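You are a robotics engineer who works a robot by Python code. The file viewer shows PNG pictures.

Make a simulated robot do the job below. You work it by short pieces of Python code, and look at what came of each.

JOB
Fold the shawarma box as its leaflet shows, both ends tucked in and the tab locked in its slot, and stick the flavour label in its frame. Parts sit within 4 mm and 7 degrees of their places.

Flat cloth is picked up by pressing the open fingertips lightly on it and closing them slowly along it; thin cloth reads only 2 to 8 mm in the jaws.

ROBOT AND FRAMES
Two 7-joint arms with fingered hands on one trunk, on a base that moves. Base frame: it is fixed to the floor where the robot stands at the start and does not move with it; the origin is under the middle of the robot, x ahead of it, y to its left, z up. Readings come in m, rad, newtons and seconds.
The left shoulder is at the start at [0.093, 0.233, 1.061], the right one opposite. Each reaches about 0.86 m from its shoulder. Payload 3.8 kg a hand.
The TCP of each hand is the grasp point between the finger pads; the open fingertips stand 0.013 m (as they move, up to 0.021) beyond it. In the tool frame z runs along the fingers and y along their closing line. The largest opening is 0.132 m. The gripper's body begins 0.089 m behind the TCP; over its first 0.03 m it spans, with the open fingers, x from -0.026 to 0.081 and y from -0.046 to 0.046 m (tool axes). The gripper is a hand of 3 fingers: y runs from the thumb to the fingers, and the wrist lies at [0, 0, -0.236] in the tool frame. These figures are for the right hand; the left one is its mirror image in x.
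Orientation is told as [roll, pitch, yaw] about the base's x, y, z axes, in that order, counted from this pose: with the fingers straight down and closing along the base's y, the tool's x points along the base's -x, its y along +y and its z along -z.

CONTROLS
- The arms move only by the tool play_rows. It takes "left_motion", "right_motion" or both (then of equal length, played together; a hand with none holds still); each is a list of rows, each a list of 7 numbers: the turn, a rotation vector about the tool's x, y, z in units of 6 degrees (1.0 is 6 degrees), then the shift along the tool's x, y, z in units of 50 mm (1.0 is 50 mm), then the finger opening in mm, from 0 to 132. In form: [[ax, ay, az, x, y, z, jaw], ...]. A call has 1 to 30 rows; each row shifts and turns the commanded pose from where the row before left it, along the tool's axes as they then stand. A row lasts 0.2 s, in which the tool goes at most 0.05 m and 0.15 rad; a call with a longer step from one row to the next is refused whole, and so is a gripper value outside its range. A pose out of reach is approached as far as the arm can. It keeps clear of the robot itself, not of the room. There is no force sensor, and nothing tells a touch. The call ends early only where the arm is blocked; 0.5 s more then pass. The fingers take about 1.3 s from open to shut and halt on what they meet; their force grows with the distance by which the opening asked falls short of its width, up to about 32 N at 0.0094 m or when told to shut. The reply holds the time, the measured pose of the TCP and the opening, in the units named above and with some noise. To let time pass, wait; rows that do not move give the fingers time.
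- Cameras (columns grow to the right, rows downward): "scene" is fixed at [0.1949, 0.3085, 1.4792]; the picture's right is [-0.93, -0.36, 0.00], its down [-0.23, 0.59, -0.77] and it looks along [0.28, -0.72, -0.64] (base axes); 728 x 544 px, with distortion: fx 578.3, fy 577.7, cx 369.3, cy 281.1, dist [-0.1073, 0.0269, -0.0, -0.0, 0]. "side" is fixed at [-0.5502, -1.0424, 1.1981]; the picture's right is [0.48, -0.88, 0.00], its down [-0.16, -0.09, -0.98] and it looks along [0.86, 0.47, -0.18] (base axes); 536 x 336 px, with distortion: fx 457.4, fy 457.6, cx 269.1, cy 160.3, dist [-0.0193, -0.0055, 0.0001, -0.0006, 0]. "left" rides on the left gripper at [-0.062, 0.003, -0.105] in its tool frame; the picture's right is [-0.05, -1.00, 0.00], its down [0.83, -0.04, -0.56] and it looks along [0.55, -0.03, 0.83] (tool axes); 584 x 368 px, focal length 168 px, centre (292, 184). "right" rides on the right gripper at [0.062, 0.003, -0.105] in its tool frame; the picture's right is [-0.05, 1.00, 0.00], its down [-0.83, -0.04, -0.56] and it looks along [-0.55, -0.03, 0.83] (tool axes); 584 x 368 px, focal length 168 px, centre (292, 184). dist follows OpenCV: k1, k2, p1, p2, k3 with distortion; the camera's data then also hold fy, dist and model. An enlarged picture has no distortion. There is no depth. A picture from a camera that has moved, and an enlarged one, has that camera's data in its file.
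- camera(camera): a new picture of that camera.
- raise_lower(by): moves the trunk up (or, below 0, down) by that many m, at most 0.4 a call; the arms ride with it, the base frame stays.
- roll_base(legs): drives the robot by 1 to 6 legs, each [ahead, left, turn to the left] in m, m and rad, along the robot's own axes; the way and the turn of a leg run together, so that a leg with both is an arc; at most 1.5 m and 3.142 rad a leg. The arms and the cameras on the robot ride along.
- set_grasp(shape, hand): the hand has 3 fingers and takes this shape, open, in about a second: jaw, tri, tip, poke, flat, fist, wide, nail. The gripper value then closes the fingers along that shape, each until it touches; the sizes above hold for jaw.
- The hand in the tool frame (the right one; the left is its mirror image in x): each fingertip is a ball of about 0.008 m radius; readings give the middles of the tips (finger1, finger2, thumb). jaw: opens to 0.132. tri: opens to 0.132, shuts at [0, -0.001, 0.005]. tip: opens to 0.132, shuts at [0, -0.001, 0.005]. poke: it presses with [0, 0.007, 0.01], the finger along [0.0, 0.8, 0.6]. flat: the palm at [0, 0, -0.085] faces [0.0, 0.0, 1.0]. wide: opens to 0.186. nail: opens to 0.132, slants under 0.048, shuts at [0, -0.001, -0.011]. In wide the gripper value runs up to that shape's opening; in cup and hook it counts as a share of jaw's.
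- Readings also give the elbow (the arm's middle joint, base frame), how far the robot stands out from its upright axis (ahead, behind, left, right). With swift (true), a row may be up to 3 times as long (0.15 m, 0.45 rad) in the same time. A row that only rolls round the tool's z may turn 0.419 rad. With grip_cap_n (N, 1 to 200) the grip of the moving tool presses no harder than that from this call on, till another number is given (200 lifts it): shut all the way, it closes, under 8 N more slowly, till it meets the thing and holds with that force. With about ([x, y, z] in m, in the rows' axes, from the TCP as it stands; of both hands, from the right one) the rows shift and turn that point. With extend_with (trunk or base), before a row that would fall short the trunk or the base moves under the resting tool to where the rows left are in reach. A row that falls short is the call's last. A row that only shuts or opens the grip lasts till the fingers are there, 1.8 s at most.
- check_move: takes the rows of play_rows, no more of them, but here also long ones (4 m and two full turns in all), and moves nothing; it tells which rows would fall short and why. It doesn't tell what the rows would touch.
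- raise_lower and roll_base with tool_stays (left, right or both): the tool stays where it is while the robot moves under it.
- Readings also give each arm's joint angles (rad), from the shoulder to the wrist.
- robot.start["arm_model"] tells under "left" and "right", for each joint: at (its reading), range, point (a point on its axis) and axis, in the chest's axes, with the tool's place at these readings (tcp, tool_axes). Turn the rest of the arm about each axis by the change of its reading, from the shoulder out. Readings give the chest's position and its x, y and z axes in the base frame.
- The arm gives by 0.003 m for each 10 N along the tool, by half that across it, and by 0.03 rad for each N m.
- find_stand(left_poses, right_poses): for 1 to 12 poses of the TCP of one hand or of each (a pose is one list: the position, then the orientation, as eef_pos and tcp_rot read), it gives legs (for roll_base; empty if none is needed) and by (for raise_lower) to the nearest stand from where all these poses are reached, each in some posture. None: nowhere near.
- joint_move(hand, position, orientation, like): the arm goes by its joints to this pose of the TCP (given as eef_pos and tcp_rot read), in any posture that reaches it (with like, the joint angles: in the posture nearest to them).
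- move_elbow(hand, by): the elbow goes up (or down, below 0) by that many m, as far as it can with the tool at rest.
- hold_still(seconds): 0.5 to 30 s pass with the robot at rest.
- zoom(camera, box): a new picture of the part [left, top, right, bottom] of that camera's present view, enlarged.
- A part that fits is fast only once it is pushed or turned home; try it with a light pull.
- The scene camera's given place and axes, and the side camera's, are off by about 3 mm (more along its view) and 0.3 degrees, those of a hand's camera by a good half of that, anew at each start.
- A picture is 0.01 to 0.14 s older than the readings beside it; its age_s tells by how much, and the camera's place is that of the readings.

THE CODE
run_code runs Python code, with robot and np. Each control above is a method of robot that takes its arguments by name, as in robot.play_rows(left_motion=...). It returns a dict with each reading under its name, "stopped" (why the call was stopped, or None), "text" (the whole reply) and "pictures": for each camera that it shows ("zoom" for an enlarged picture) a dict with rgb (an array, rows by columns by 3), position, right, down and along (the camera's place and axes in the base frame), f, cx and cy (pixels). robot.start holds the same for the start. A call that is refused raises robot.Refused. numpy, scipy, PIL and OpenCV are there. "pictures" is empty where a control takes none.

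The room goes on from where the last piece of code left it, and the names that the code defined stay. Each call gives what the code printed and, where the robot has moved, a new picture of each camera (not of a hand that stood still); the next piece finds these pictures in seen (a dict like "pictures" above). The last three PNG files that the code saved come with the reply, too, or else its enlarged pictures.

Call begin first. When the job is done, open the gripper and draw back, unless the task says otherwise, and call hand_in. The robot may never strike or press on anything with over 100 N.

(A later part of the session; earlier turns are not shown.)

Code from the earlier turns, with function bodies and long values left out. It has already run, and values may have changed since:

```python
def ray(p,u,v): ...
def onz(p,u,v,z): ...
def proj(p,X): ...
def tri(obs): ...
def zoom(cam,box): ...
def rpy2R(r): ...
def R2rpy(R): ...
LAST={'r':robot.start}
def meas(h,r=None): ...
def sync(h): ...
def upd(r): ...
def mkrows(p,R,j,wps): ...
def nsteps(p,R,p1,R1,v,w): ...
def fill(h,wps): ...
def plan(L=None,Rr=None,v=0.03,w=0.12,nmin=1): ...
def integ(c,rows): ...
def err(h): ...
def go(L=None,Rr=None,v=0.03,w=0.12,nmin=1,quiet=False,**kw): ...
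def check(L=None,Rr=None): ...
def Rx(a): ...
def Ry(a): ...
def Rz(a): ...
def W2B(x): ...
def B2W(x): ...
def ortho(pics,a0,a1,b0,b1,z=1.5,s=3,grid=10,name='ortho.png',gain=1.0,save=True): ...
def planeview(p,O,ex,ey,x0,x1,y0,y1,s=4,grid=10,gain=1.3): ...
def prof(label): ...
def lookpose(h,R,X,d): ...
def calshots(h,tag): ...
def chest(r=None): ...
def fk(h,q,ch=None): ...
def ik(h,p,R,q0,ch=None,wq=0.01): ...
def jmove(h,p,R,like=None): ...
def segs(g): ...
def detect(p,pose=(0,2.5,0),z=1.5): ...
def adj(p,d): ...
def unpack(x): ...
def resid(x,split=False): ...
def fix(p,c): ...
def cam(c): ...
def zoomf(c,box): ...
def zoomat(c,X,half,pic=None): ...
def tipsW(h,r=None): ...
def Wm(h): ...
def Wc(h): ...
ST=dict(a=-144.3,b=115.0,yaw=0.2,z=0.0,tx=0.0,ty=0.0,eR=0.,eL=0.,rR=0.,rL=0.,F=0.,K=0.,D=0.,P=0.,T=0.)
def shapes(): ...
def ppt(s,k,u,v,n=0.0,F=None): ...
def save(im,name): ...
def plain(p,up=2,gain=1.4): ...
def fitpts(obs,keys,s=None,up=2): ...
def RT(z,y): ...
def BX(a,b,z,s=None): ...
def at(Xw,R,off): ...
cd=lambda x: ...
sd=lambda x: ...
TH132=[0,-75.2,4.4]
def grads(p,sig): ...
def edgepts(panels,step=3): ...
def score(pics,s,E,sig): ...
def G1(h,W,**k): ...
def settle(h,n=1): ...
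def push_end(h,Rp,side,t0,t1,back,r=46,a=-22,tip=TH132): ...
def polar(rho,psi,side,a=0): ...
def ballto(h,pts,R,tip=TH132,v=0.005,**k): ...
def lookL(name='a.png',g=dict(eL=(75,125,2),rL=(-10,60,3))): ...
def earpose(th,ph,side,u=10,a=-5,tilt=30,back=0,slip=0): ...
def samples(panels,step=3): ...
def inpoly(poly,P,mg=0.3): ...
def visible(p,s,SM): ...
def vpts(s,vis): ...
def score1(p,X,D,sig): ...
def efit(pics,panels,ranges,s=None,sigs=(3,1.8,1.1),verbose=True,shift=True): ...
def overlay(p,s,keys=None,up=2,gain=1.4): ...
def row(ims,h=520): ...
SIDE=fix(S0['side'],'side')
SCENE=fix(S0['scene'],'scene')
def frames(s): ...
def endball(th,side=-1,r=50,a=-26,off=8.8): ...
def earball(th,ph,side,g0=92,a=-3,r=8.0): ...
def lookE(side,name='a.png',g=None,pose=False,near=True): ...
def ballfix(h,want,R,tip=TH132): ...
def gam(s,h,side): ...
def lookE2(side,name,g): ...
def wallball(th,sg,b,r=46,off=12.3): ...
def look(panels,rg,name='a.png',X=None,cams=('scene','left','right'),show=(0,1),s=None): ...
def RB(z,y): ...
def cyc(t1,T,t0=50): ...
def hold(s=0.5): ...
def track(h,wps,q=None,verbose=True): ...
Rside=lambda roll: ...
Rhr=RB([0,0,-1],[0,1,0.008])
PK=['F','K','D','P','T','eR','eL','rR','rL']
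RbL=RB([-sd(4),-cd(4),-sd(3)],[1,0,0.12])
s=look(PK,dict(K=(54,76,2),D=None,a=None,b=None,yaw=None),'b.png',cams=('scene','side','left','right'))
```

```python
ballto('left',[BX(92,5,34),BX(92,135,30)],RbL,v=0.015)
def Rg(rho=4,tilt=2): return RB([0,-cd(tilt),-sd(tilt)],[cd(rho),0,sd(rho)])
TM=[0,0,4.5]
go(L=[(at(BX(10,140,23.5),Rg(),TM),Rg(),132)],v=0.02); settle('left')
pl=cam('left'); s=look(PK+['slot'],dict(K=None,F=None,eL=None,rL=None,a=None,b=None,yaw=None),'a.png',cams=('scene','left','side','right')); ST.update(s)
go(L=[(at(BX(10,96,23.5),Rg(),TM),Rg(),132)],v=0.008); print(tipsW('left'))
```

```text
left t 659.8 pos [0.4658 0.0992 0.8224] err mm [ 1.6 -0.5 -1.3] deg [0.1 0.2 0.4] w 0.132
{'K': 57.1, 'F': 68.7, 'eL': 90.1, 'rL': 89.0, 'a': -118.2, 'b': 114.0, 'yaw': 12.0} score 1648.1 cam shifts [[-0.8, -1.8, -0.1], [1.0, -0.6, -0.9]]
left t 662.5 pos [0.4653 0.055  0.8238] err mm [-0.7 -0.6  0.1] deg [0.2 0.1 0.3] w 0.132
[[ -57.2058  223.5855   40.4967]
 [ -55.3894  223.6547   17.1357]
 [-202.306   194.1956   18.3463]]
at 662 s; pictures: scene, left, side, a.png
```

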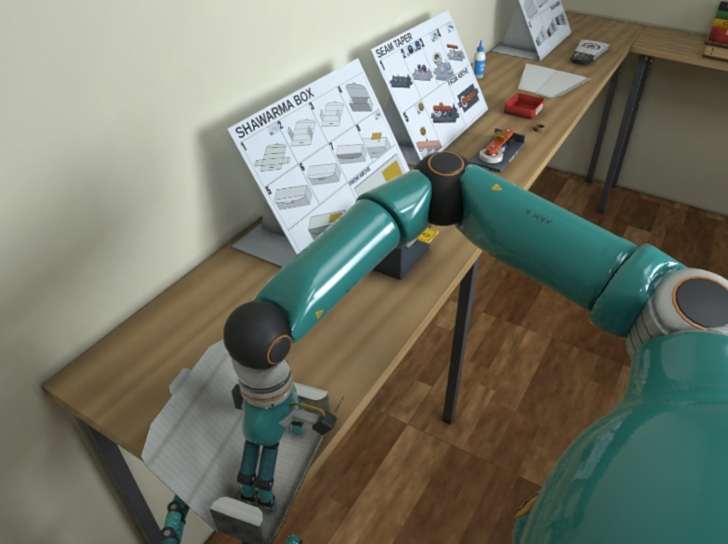

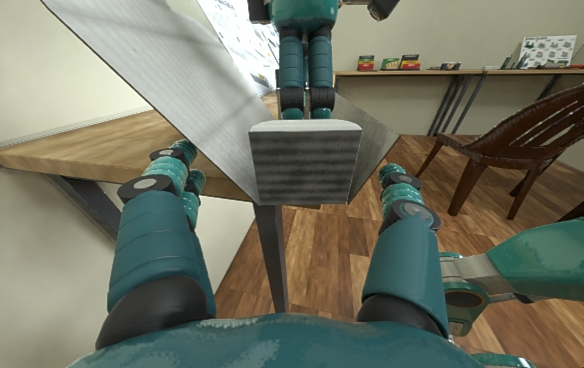

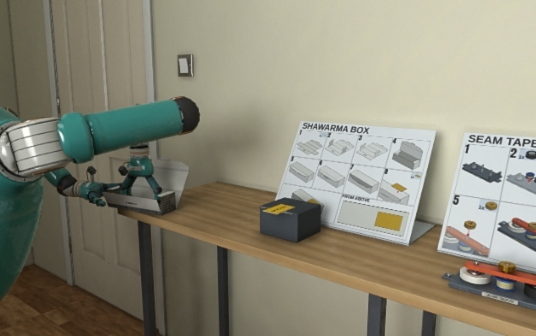

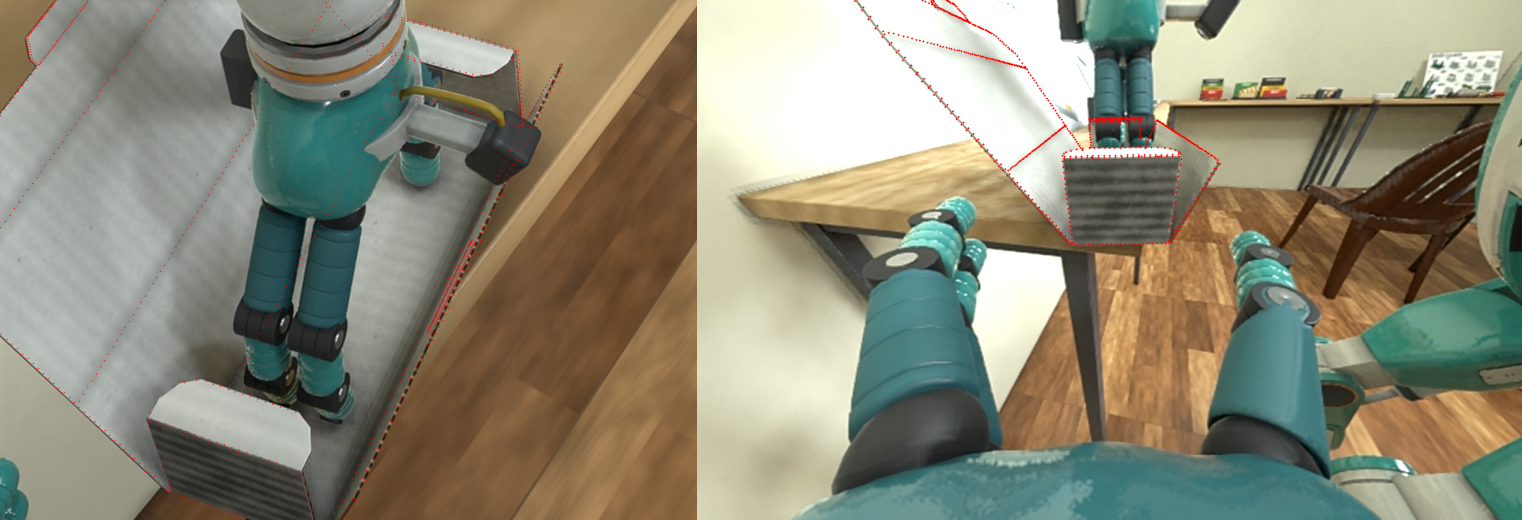

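```python
go(L=[(at(BX(7,95,23.5),Rg(),TM),Rg(),110),(at(BX(3,90,23.5),Rg(),TM),Rg(),95),(at(BX(2,88,23.5),Rg(),TM),Rg(),86)],v=0.003,nmin=3,grip_cap_n=14); hold()
print(LAST['r']['left_fingertips'])
s=look(PK+['slot'],dict(K=(66,86,2),F=(64,84,2),a=None,b=None,yaw=None),'a.png',cams=('scene','left','side','right')); ST.update(s)
pR=Wc('right'); go(Rr=[(W2B(pR+[0,0,14]),None,100)],v=0.004,quiet=True)
go(Rr=[(W2B(BX(-8,0,25)),Rhr,100),(W2B(BX(-12,0,90)),Rhr,100),(W2B(BX(-70,-20,130)),Rhr,100)],v=0.012)
s=look(PK+['slot'],dict(K=None,F=None,a=None,b=None,yaw=None,z=None),'b.png',cams=('scene','left','side','right')); ST.update(s)
```

```text
left t 669.6 pos [0.457  0.0472 0.8245] err mm [-1.3 -0.1  0.8] deg [0.2 0.1 0.3] w 0.0815
[[-0.0124, 0.0494, 0.0056], [0.012, 0.0451, 0.0064], [0.0006, -0.0489, 0.0052]]
{'K': 79.1, 'F': 75.6, 'a': -117.7, 'b': 114.3, 'yaw': 12.0} score 1763.7 cam shifts [[-0.5, -1.2, 0.5], [1.7, 0.0, -0.8]]
right t 675.2 pos [ 0.3898 -0.0688  0.9305] err mm [-0.9 -1.3  0.5] deg [-0.2 -0.2 -0.2] w 0.1
{'K': 75.7, 'F': 76.7, 'a': -119.1, 'b': 113.7, 'yaw': 11.4, 'z': 0.4} score 1696.6 cam shifts [[-1.1, 0.3, -0.1], [2.0, -0.0, -1.1]]
at 675 s; pictures: scene, right, left, side, a.png, b.png
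```

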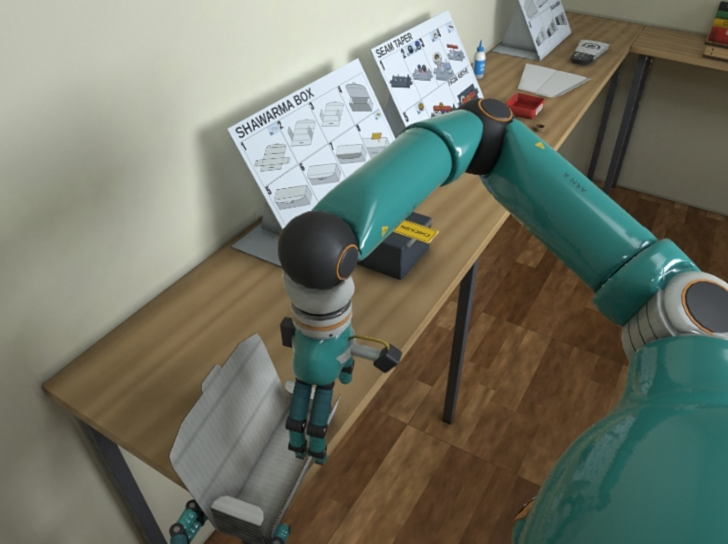

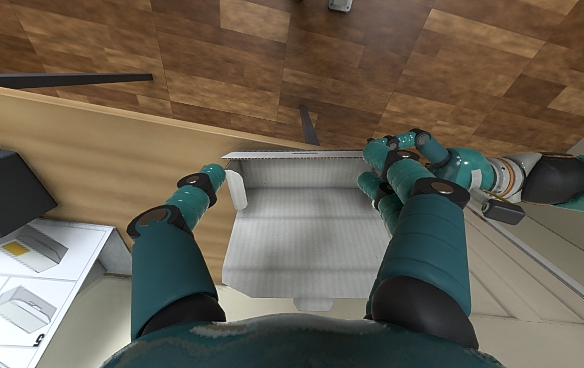

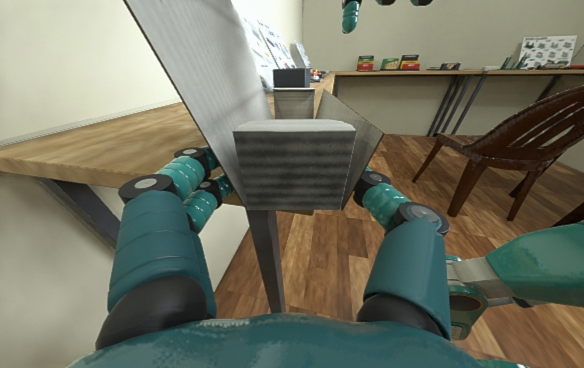

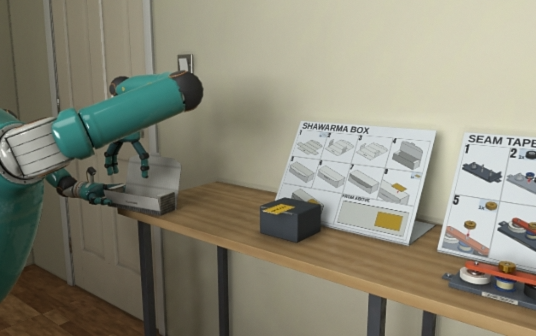

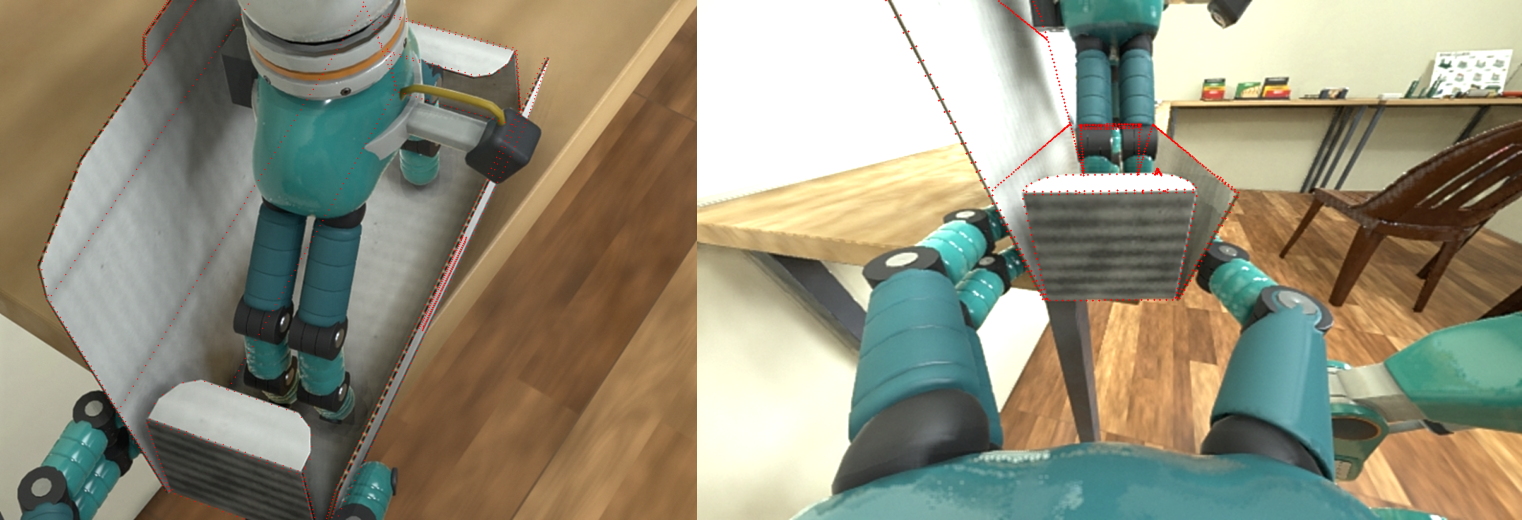

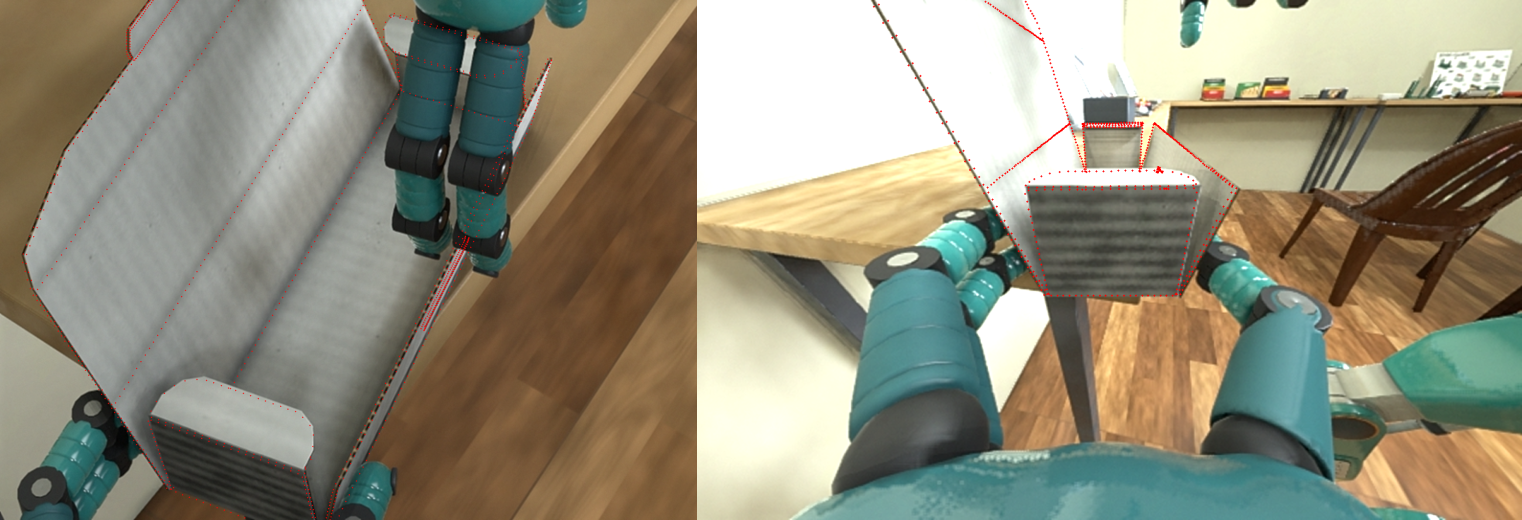

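```python
ST['z']=0
for j in (78,72,66,62):
    go(L=[(at(BX(0.5,88,23.2),Rg(),TM),Rg(),j)],quiet=True,nmin=3); print(j,LAST['r']['left_gripper_width'],LAST['r']['left_fingertips'])
hold(2)
s=look(PK+['slot'],dict(K=(80,96,2),F=(80,96,2),a=None,b=None,yaw=None,z=None,tx=None,ty=None),'a.png',cams=('scene','left','side','right')); ST.update(s)
```

```text
78 0.0773 [[-0.0121, 0.0453, 0.005], [0.0119, 0.0465, 0.0052], [-0.0003, -0.0493, 0.0047]]
72 0.066 [[-0.0123, 0.0413, 0.0052], [0.0116, 0.0397, 0.0038], [-0.0003, -0.0437, 0.005]]
66 0.0646 [[-0.0127, 0.0404, 0.0048], [0.0126, 0.039, 0.0055], [0.0003, -0.0426, 0.0038]]
62 0.0645 [[-0.0127, 0.0404, 0.0048], [0.0126, 0.039, 0.0055], [0.0, -0.0423, 0.0042]]
{'K': 91.0, 'F': 89.9, 'a': -122.1, 'b': 114.6, 'yaw': 10.3, 'z': -0.3, 'tx': 0.1, 'ty': 0.7} score 1979.4 cam shifts [[-0.5, -0.2, -1.8], [-0.0, -0.0, -0.1]]
at 682 s; pictures: scene, left, side, a.png
```

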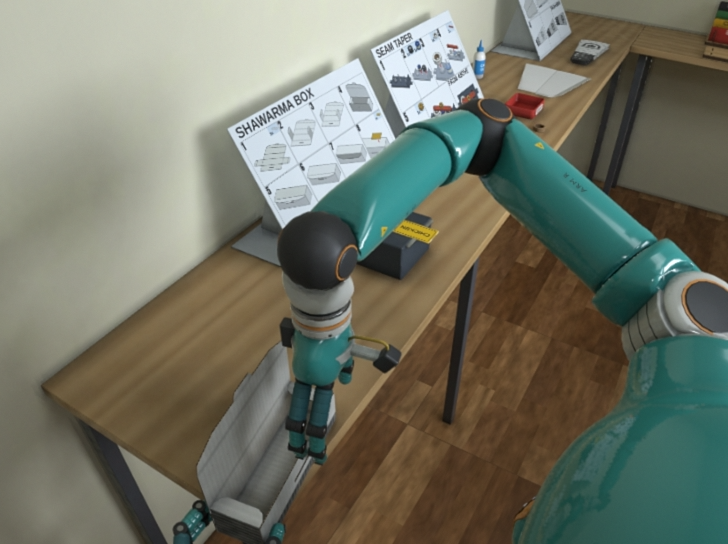

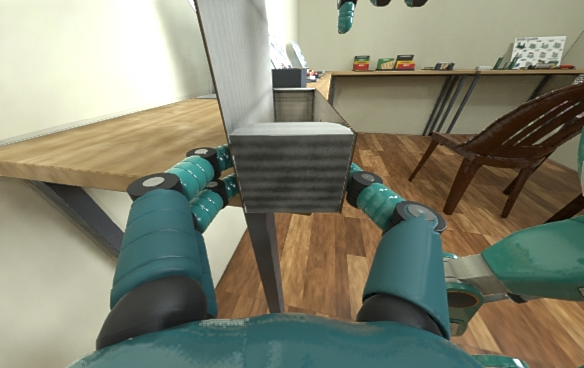

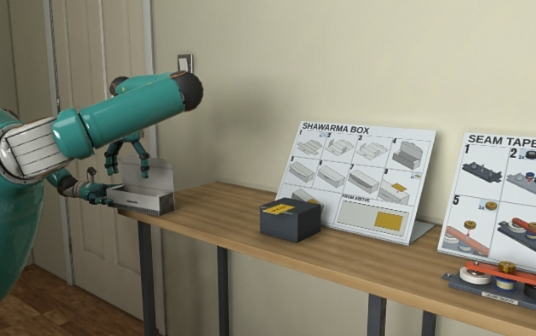

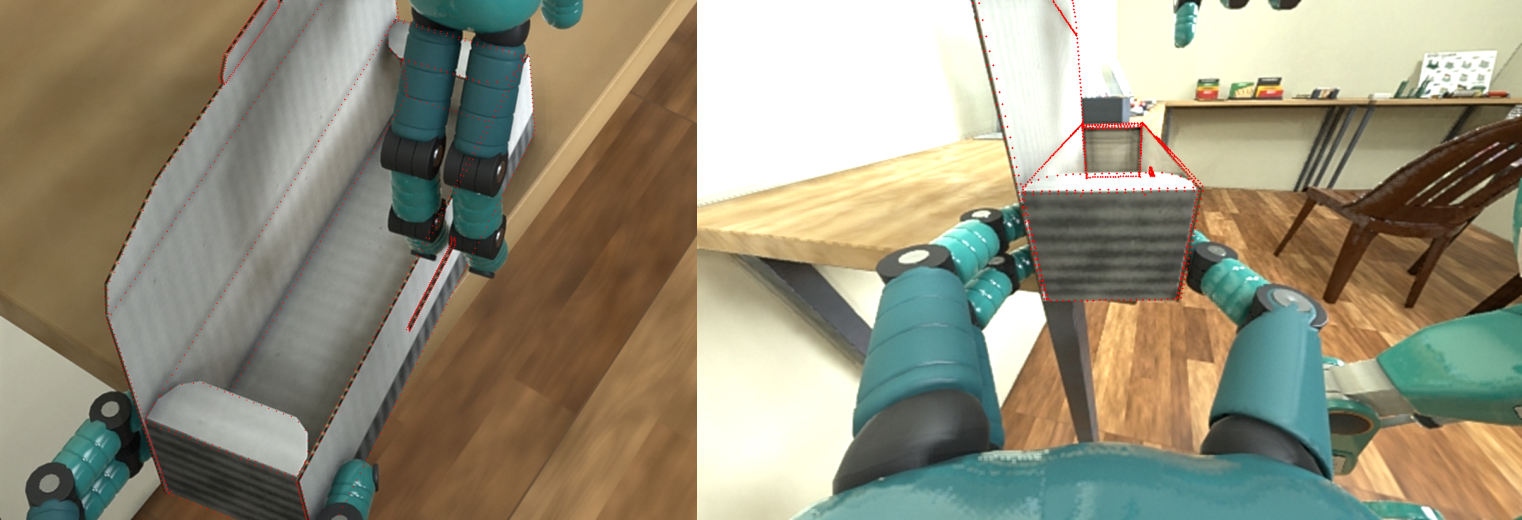

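```python
ST.update(z=0,tx=0,ty=0)
hold(30)
pL=Wc('left'); go(L=[(W2B(pL+[0,0,1.5]),None,None),(W2B(pL+[19,0,1.5]),None,None),(W2B(pL+[19,0,0]),None,None)],v=0.004)
for j in (72,85,100,132): go(L=[(None,None,j)],quiet=True,nmin=2)
hold()
s=look(PK+['slot'],dict(K=(60,80,2),F=(60,80,2),a=(-112,-98,2),b=None,yaw=(4,15,1)),'a.png',cams=('scene','left','side','right')); ST.update(s)
```

```text
left t 713.7 pos [0.476  0.0434 0.8246] err mm [ 0.6 -0.4  1.2] deg [ 0.2  0.1 -0.1] w 0.0647
{'K': 66.1, 'F': 69.0, 'a': -103.7, 'b': 113.6, 'yaw': 10.9} score 1775.0 cam shifts [[-1.0, -1.4, 0.0], [1.7, 0.2, 0.5]]
at 719 s; pictures: scene, left, side, a.png
```

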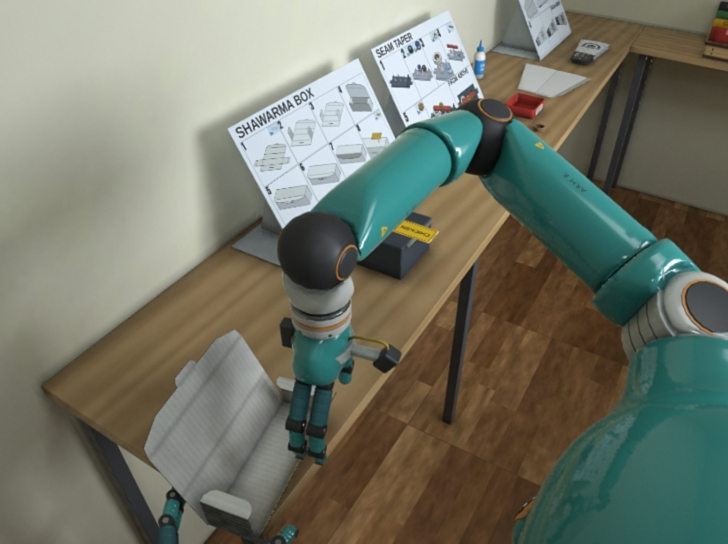

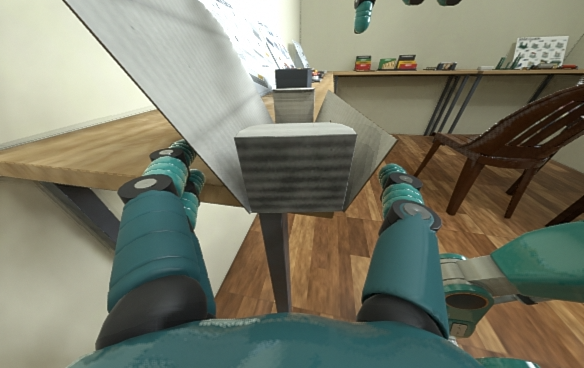

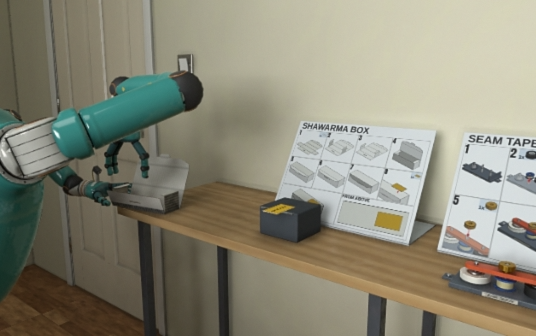

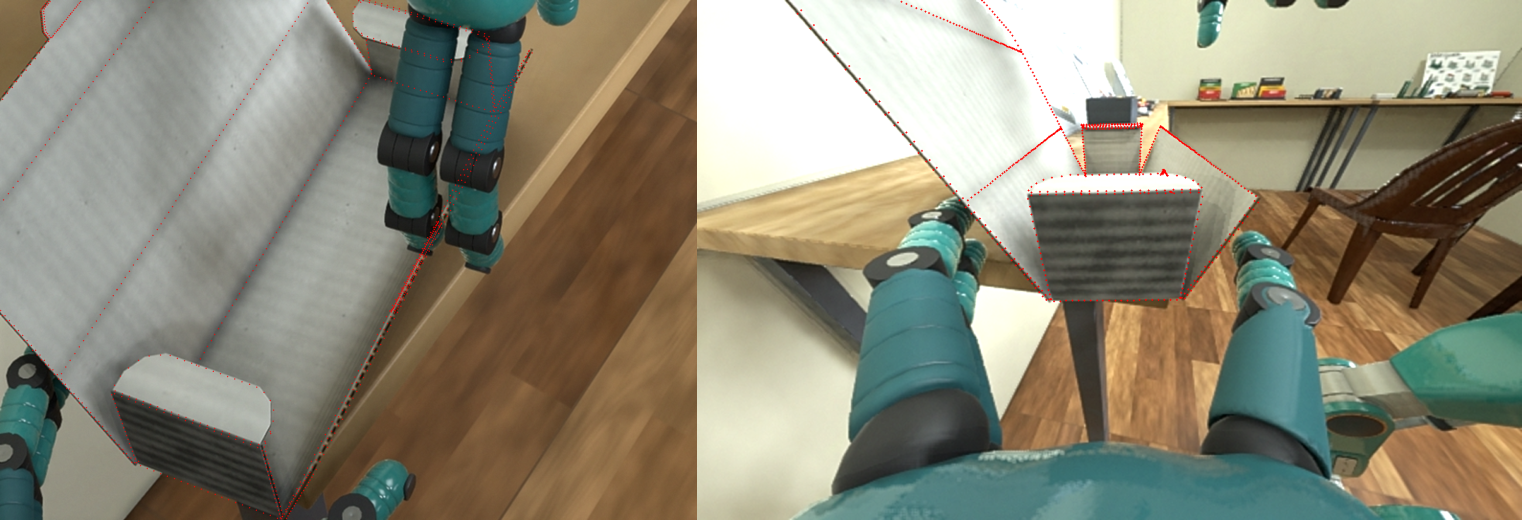

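```python
go(L=[(at(BX(4,88,23.5),Rg(3),TM),Rg(3),132)],quiet=True); settle('left')
go(L=[(at(BX(4,61,23.5),Rg(3),TM),Rg(3),132)],v=0.004)
for j,a in ((110,3),(95,2),(84,1),(76,0.5),(68,0.5),(62,0.5)):
    go(L=[(at(BX(a,61,23.3),Rg(4),TM),Rg(4),j)],quiet=True,nmin=3)
hold(1); print(LAST['r']['left_gripper_width'],LAST['r']['left_fingertips'],tipsW('left'))
s=look(PK+['slot'],dict(K=(84,96,2),F=(84,96,2),a=None,b=None,yaw=(6,15,1),z=None,tx=None,ty=None),'a.png',cams=('scene','left','side','right')); ST.update(s)
```

```text
left t 722.6 pos [0.4764 0.018  0.8233] err mm [-0.2  0.6 -0.4] deg [-0.1 -0.2  0.2] w 0.1319
0.0643 [[-0.0121, 0.0423, 0.0046], [0.0127, 0.0404, 0.0051], [-0.0003, -0.04, 0.0043]] [[ -74.2371  179.5891   37.4997]
 [ -74.679   179.8876   12.6277]
 [-154.2824  164.6563   20.6958]]
{'K': 91.0, 'F': 89.6, 'a': -102.0, 'b': 113.5, 'yaw': 10.6, 'z': -0.8, 'tx': 0.1, 'ty': 0.9} score 2005.8 cam shifts [[-1.7, -0.9, 0.8], [-0.5, -0.4, -0.3]]
at 734 s; pictures: scene, left, side, a.png
```

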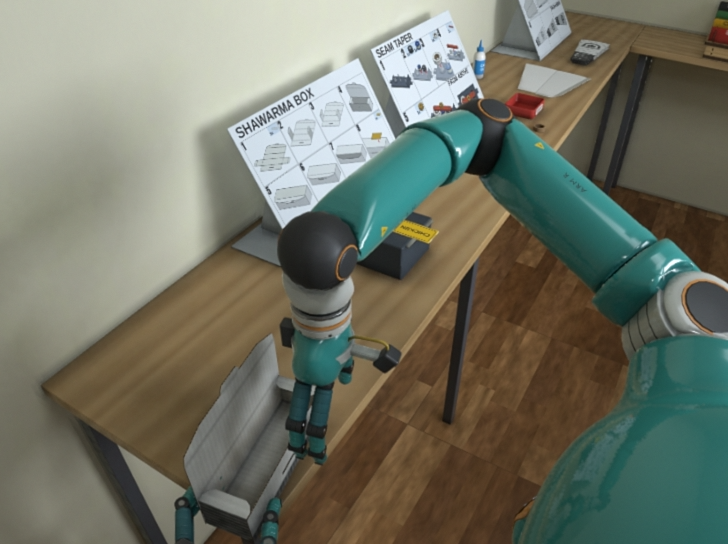

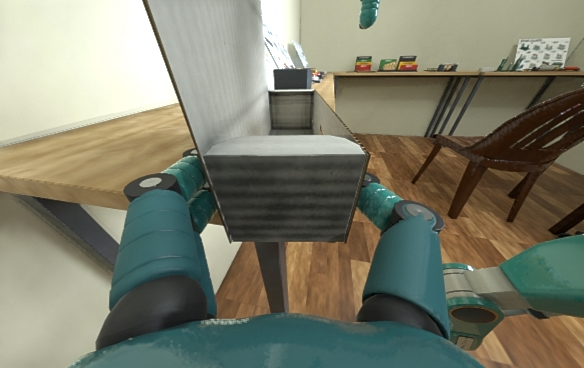

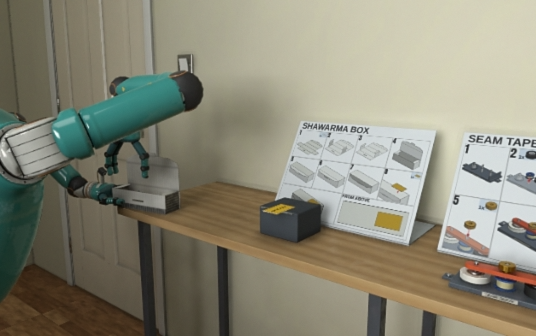

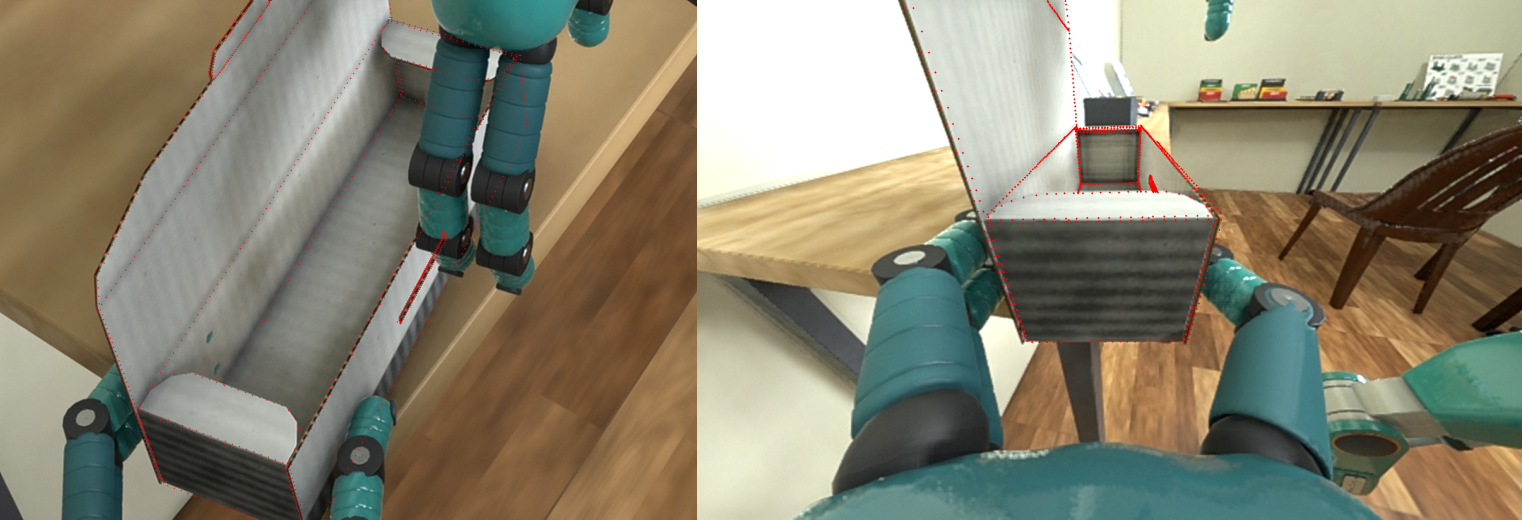

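```python
ST.update(z=0,tx=0,ty=0,K=91.3,F=90,a=-101.7)
def Rl(p): return RB([sd(p),0,-cd(p)],[0,-1,0])   # p>0: wrist toward the robot
def lidball(d,b=10,u0=64):
    return ppt(dict(ST,D=d),'D',u0-8*np.radians(d)*0.85,b,-1.6-8.2)
WR=[(W2B(BX(-70,-60,195)),Rhr,132),(W2B(BX(-60,-65,200)),RB([0,0,-1],[-1,0,0])),(W2B(BX(-40,-65,205)),Rl(0)),(at(BX(60,10,200),Rl(-5),TH132),Rl(-5)),(at(BX(55,10,125),Rl(-10),TH132),Rl(-10))]
track('right',WR); check(Rr=WR+[(at(lidball(45),Rl(-5),TH132),Rl(-5)),(at(lidball(90),Rl(0),TH132),Rl(0))])
```

```text
[ 2.37  1.02 -1.32  1.85 -1.14  1.67  2.71] 0.0 elbow [-241. -243.  389.] wrist [-159.   42.  431.]
[ 2.25  0.98 -1.14  1.81 -1.21  1.8   1.21] 0.0 elbow [-227. -240.  359.] wrist [-149.   39.  436.]
[ 2.16  0.91 -1.    1.72 -1.3   1.92 -0.39] 0.0 elbow [-213. -224.  333.] wrist [-129.   42.  441.]
[ 2.23  0.67 -1.1   1.09 -1.43  1.97 -0.78] 0.0 elbow [-197. -146.  339.] wrist [-10.  64. 440.]
[ 2.11  0.65 -1.14  1.12 -1.43  1.91 -0.78] 0.0 elbow [-190. -150.  297.] wrist [  5.  67. 362.]
every row is in reach
right fingertips at the last pose, as now bent (base frame): [[0.467, -0.173, 0.868], [0.443, -0.173, 0.868], [0.454, -0.056, 0.868]]
at 734 s; pictures: scene, side
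```

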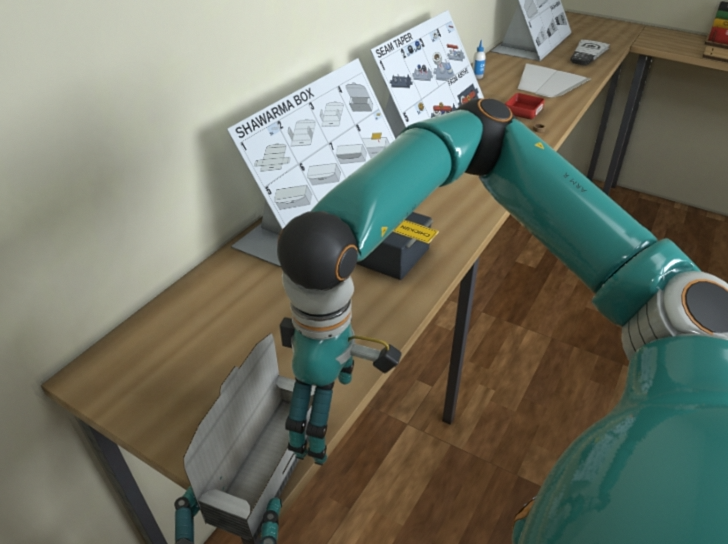

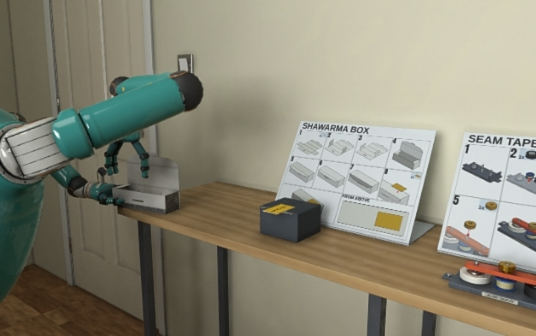

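```python
go(Rr=WR); settle('right')
go(Rr=[(at(lidball(d),Rl(-10+d/9),TH132),Rl(-10+d/9)) for d in np.linspace(0,45,10)],v=0.004,nmin=2); hold(3)
PL=PK+['slot']
s=look(PL,dict(D=(30,55,2),P=None,K=None,a=None,b=None,yaw=None,ty=None),'a.png',X=BX(0,0,50),cams=('scene','left','side','right')); ST.update(s)
```

```text
right t 742.0 pos [ 0.5322 -0.1135  0.9305] err mm [ 0.2 -0.3  1.2] deg [-0.2 -0.1 -0. ] w 0.1322
right t 747.7 pos [ 0.4713 -0.1138  0.9117] err mm [-1.5 -0.   1.2] deg [ 0.1 -0.2 -0.3] w 0.1321
{'D': 47.0, 'P': -1.5, 'K': 89.6, 'a': -102.4, 'b': 113.3, 'yaw': 10.3, 'ty': 0.1} score 2562.2 cam shifts [[-1.8, -1.0, 1.0], [1.1, -1.4, -0.3]]
at 751 s; pictures: scene, right, side, a.png
```

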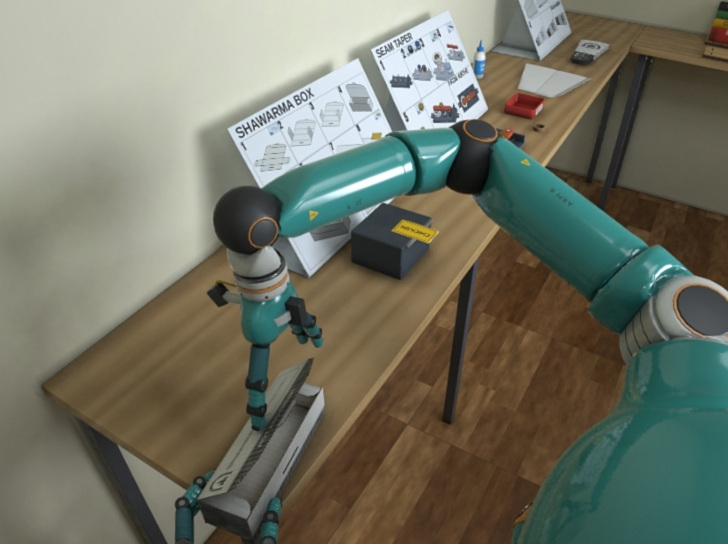

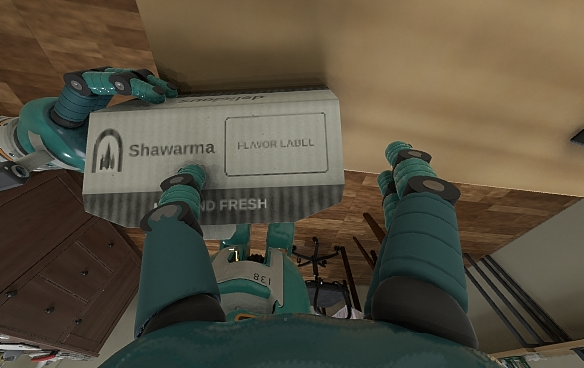

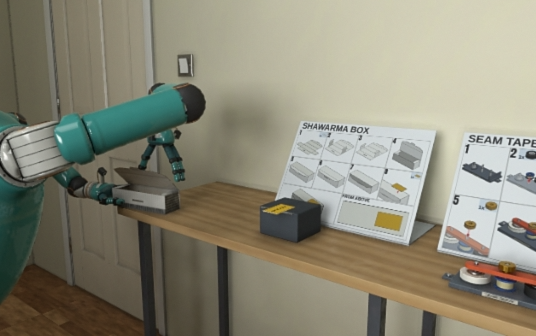

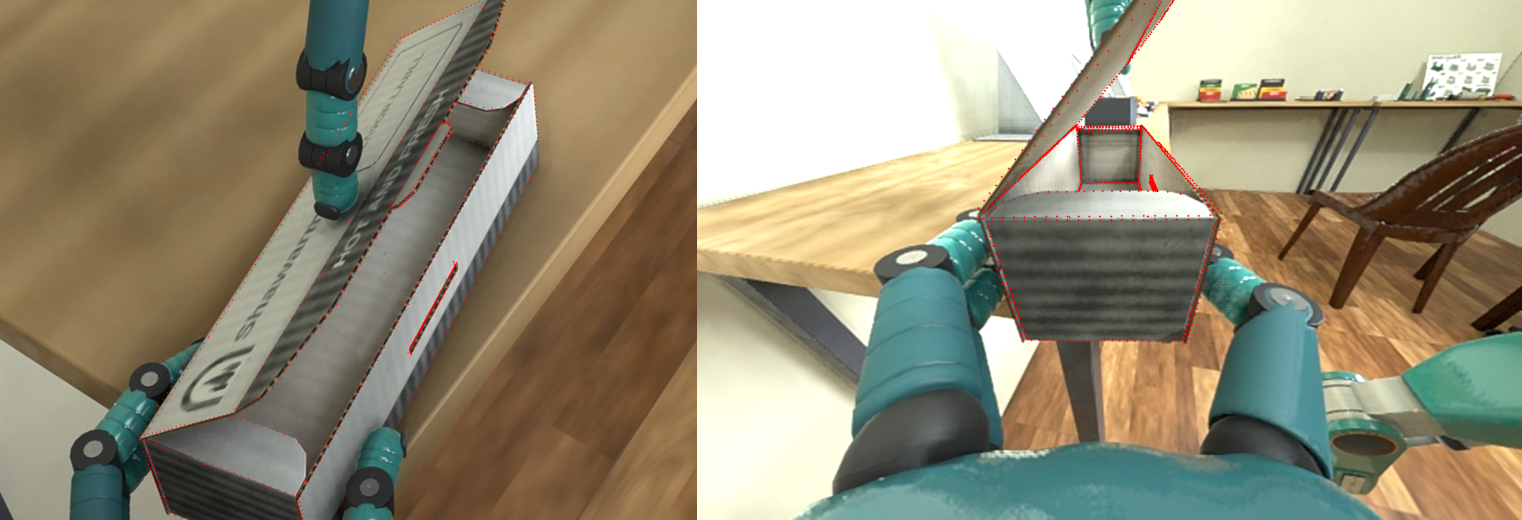

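```python
ST.update(K=90.5,P=0,ty=0)
go(Rr=[(at(lidball(d),Rl(-10+d/9),TH132),Rl(-10+d/9)) for d in np.linspace(50,89,9)],v=0.004,nmin=2); hold(1)
s=look(PL,dict(D=(82,94,1),P=None,K=None,a=None,b=None,yaw=None),'a.png',X=BX(0,0,50),cams=('scene','left','side','right')); print(tipsW('right'))
hold(30)
go(Rr=[(at(lidball(d),Rl(0),TH132),Rl(0)) for d in np.linspace(84,55,6)],v=0.005); hold(1)
s=look(PL,dict(D=(62,84,2),P=None,T=None,K=None,a=None,b=None,yaw=None),'b.png',X=BX(0,0,50),cams=('scene','left','side','right')); ST.update(s)
```

```text
right t 754.7 pos [ 0.4537 -0.1142  0.8741] err mm [-1.4 -0.3  1.1] deg [ 0.2  0.  -0.1] w 0.1316
{'D': 87.7, 'P': -1.5, 'K': 89.9, 'a': -102.1, 'b': 113.5, 'yaw': 10.4} score 2226.3 cam shifts [[-1.9, -1.0, 1.0], [-0.4, -0.8, -0.5]]
[[ -87.0444  -25.6312   68.0544]
 [-110.6041  -30.2054   69.2015]
 [-125.2578  118.6602   71.2246]]
right t 788.2 pos [ 0.4648 -0.1126  0.9046] err mm [-1.3  1.3  1.1] deg [ 0.1  0.1 -0.2] w 0.1321
{'D': 69.0, 'P': -1.2, 'T': 1.0, 'K': 90.3, 'a': -102.0, 'b': 113.6, 'yaw': 10.6} score 2437.3 cam shifts [[-2.0, -0.6, 1.4], [0.6, -0.3, -0.7]]
at 789 s; pictures: scene, right, side, a.png, b.png
```

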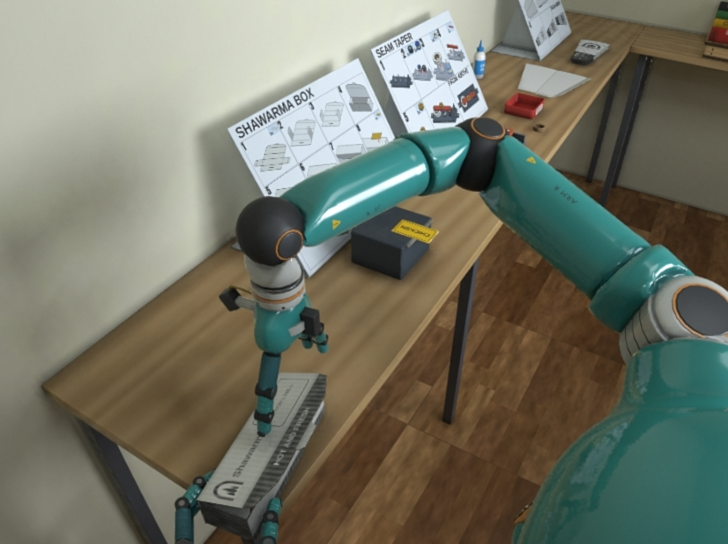

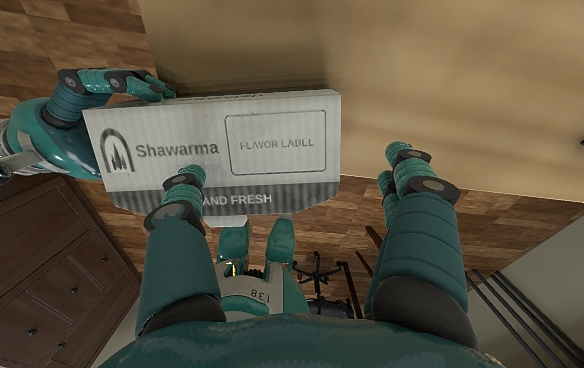

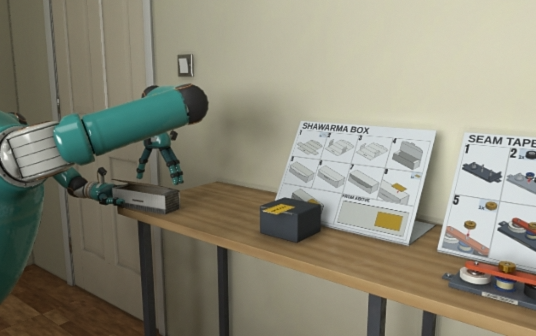

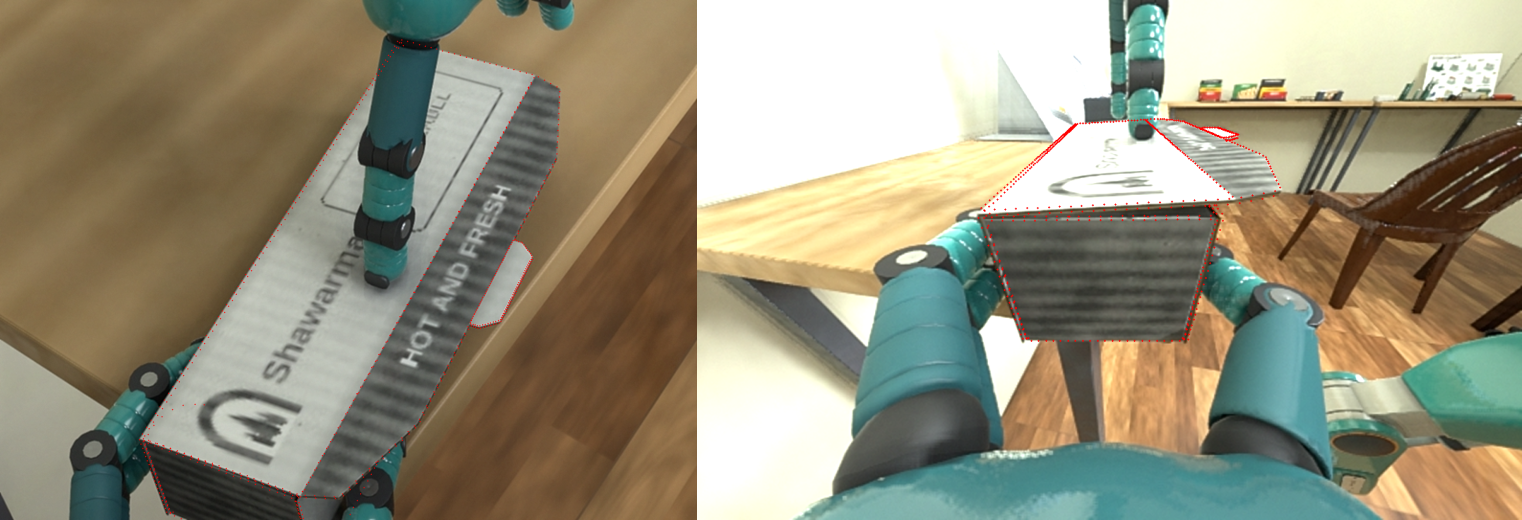

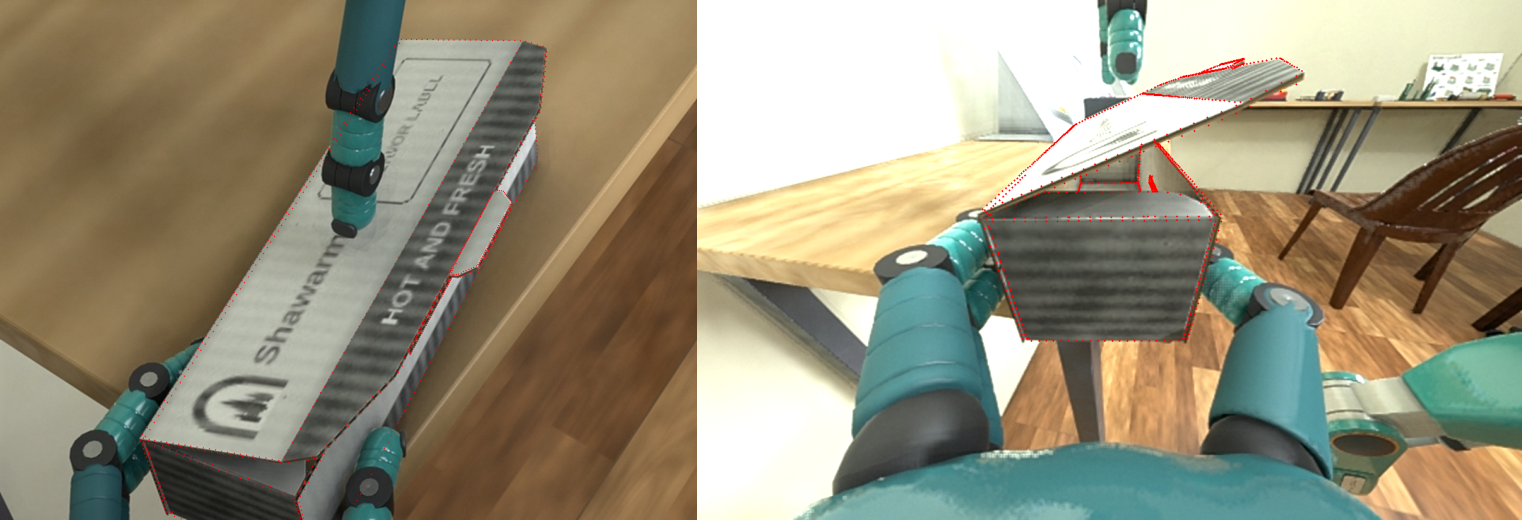

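```python
ST.update(P=0,T=0,K=90.2)
Rt=Rl(32)
def dirB(g): return BX(-cd(g),0,sd(g))-BX(0,0,0)      # g above the forward horizontal
def tabball(D,P,T,g0,b=0,r=8.0):
    s=dict(ST,D=D,P=P,T=T); ab=s['K']+D+P+T-180; ex=ab-(90-g0)
    if ex<=0: return ppt(s,'T',11,b,-1.6)+r*dirB(g0)
    return ppt(s,'T',11-8*np.radians(ex),b,-1.6-r)
def topball(D,u): return ppt(dict(ST,D=D,P=0,T=0),'P',u,0,-1.6-8.2)
WR=[(at(topball(55,22),Rl(15),TH132),Rl(15)),(at(topball(62,24),Rt,TH132),Rt)]
check(Rr=WR+[(at(topball(90,30),Rt,TH132),Rt),(at(tabball(90,60,90,0),Rt,TH132),Rt)]); go(Rr=WR,v=0.02); settle('right')
ballto('right',[topball(d,33) for d in np.linspace(66,88,7)]+[topball(89,39)],Rt,v=0.004); hold()
PT=['D','P','T','F','eL','slot']
def lookT(rg,name='a.png',X=None,show=(0,1,2),s=None,half=1.0):
    X=W2B(BX(-55,0,62) if X is None else X)
    pics=[zoomat('left',X,110*half),zoomat('scene',X,62*half,SCENE),zoomat('right',X,110*half),zoomat('side',X,42,SIDE)]
    s=efit(pics,PT,rg,s=s); ims=[overlay(p,s,PT) for p in pics]
    save(np.vstack([row(ims[:2],440)[:,:1280],row(ims[2:],404)[:,:1280]]),name); LAST['pics']=pics; print('ball',B2Bx(tipsW('right')[2])); return s
def B2Bx(w): return (np.array(w)-[ST['a'],ST['b'],0])@Rz(ST['yaw'])
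s=lookT(dict(D=(82,92,2),P=(-3,16,3),T=(-5,30,5)))
```

```text
every row is in reach
right fingertips at the last pose, as now bent (base frame): [[0.433, -0.198, 0.832], [0.413, -0.198, 0.819], [0.421, -0.049, 0.826]]
right t 790.9 pos [ 0.427  -0.1248  0.9167] err mm [-1.2 -0.7  2.1] deg [ 0.1 -0.3 -0.1] w 0.1321
{'D': 89.7, 'P': -0.1, 'T': 3.4} score 1201.5 cam shifts [[-1.6, -0.7, 1.1], [-0.6, -1.0, 0.1]]
ball [-76.8761  -0.7905  68.9861]
at 796 s; pictures: scene, right, side, a.png
```

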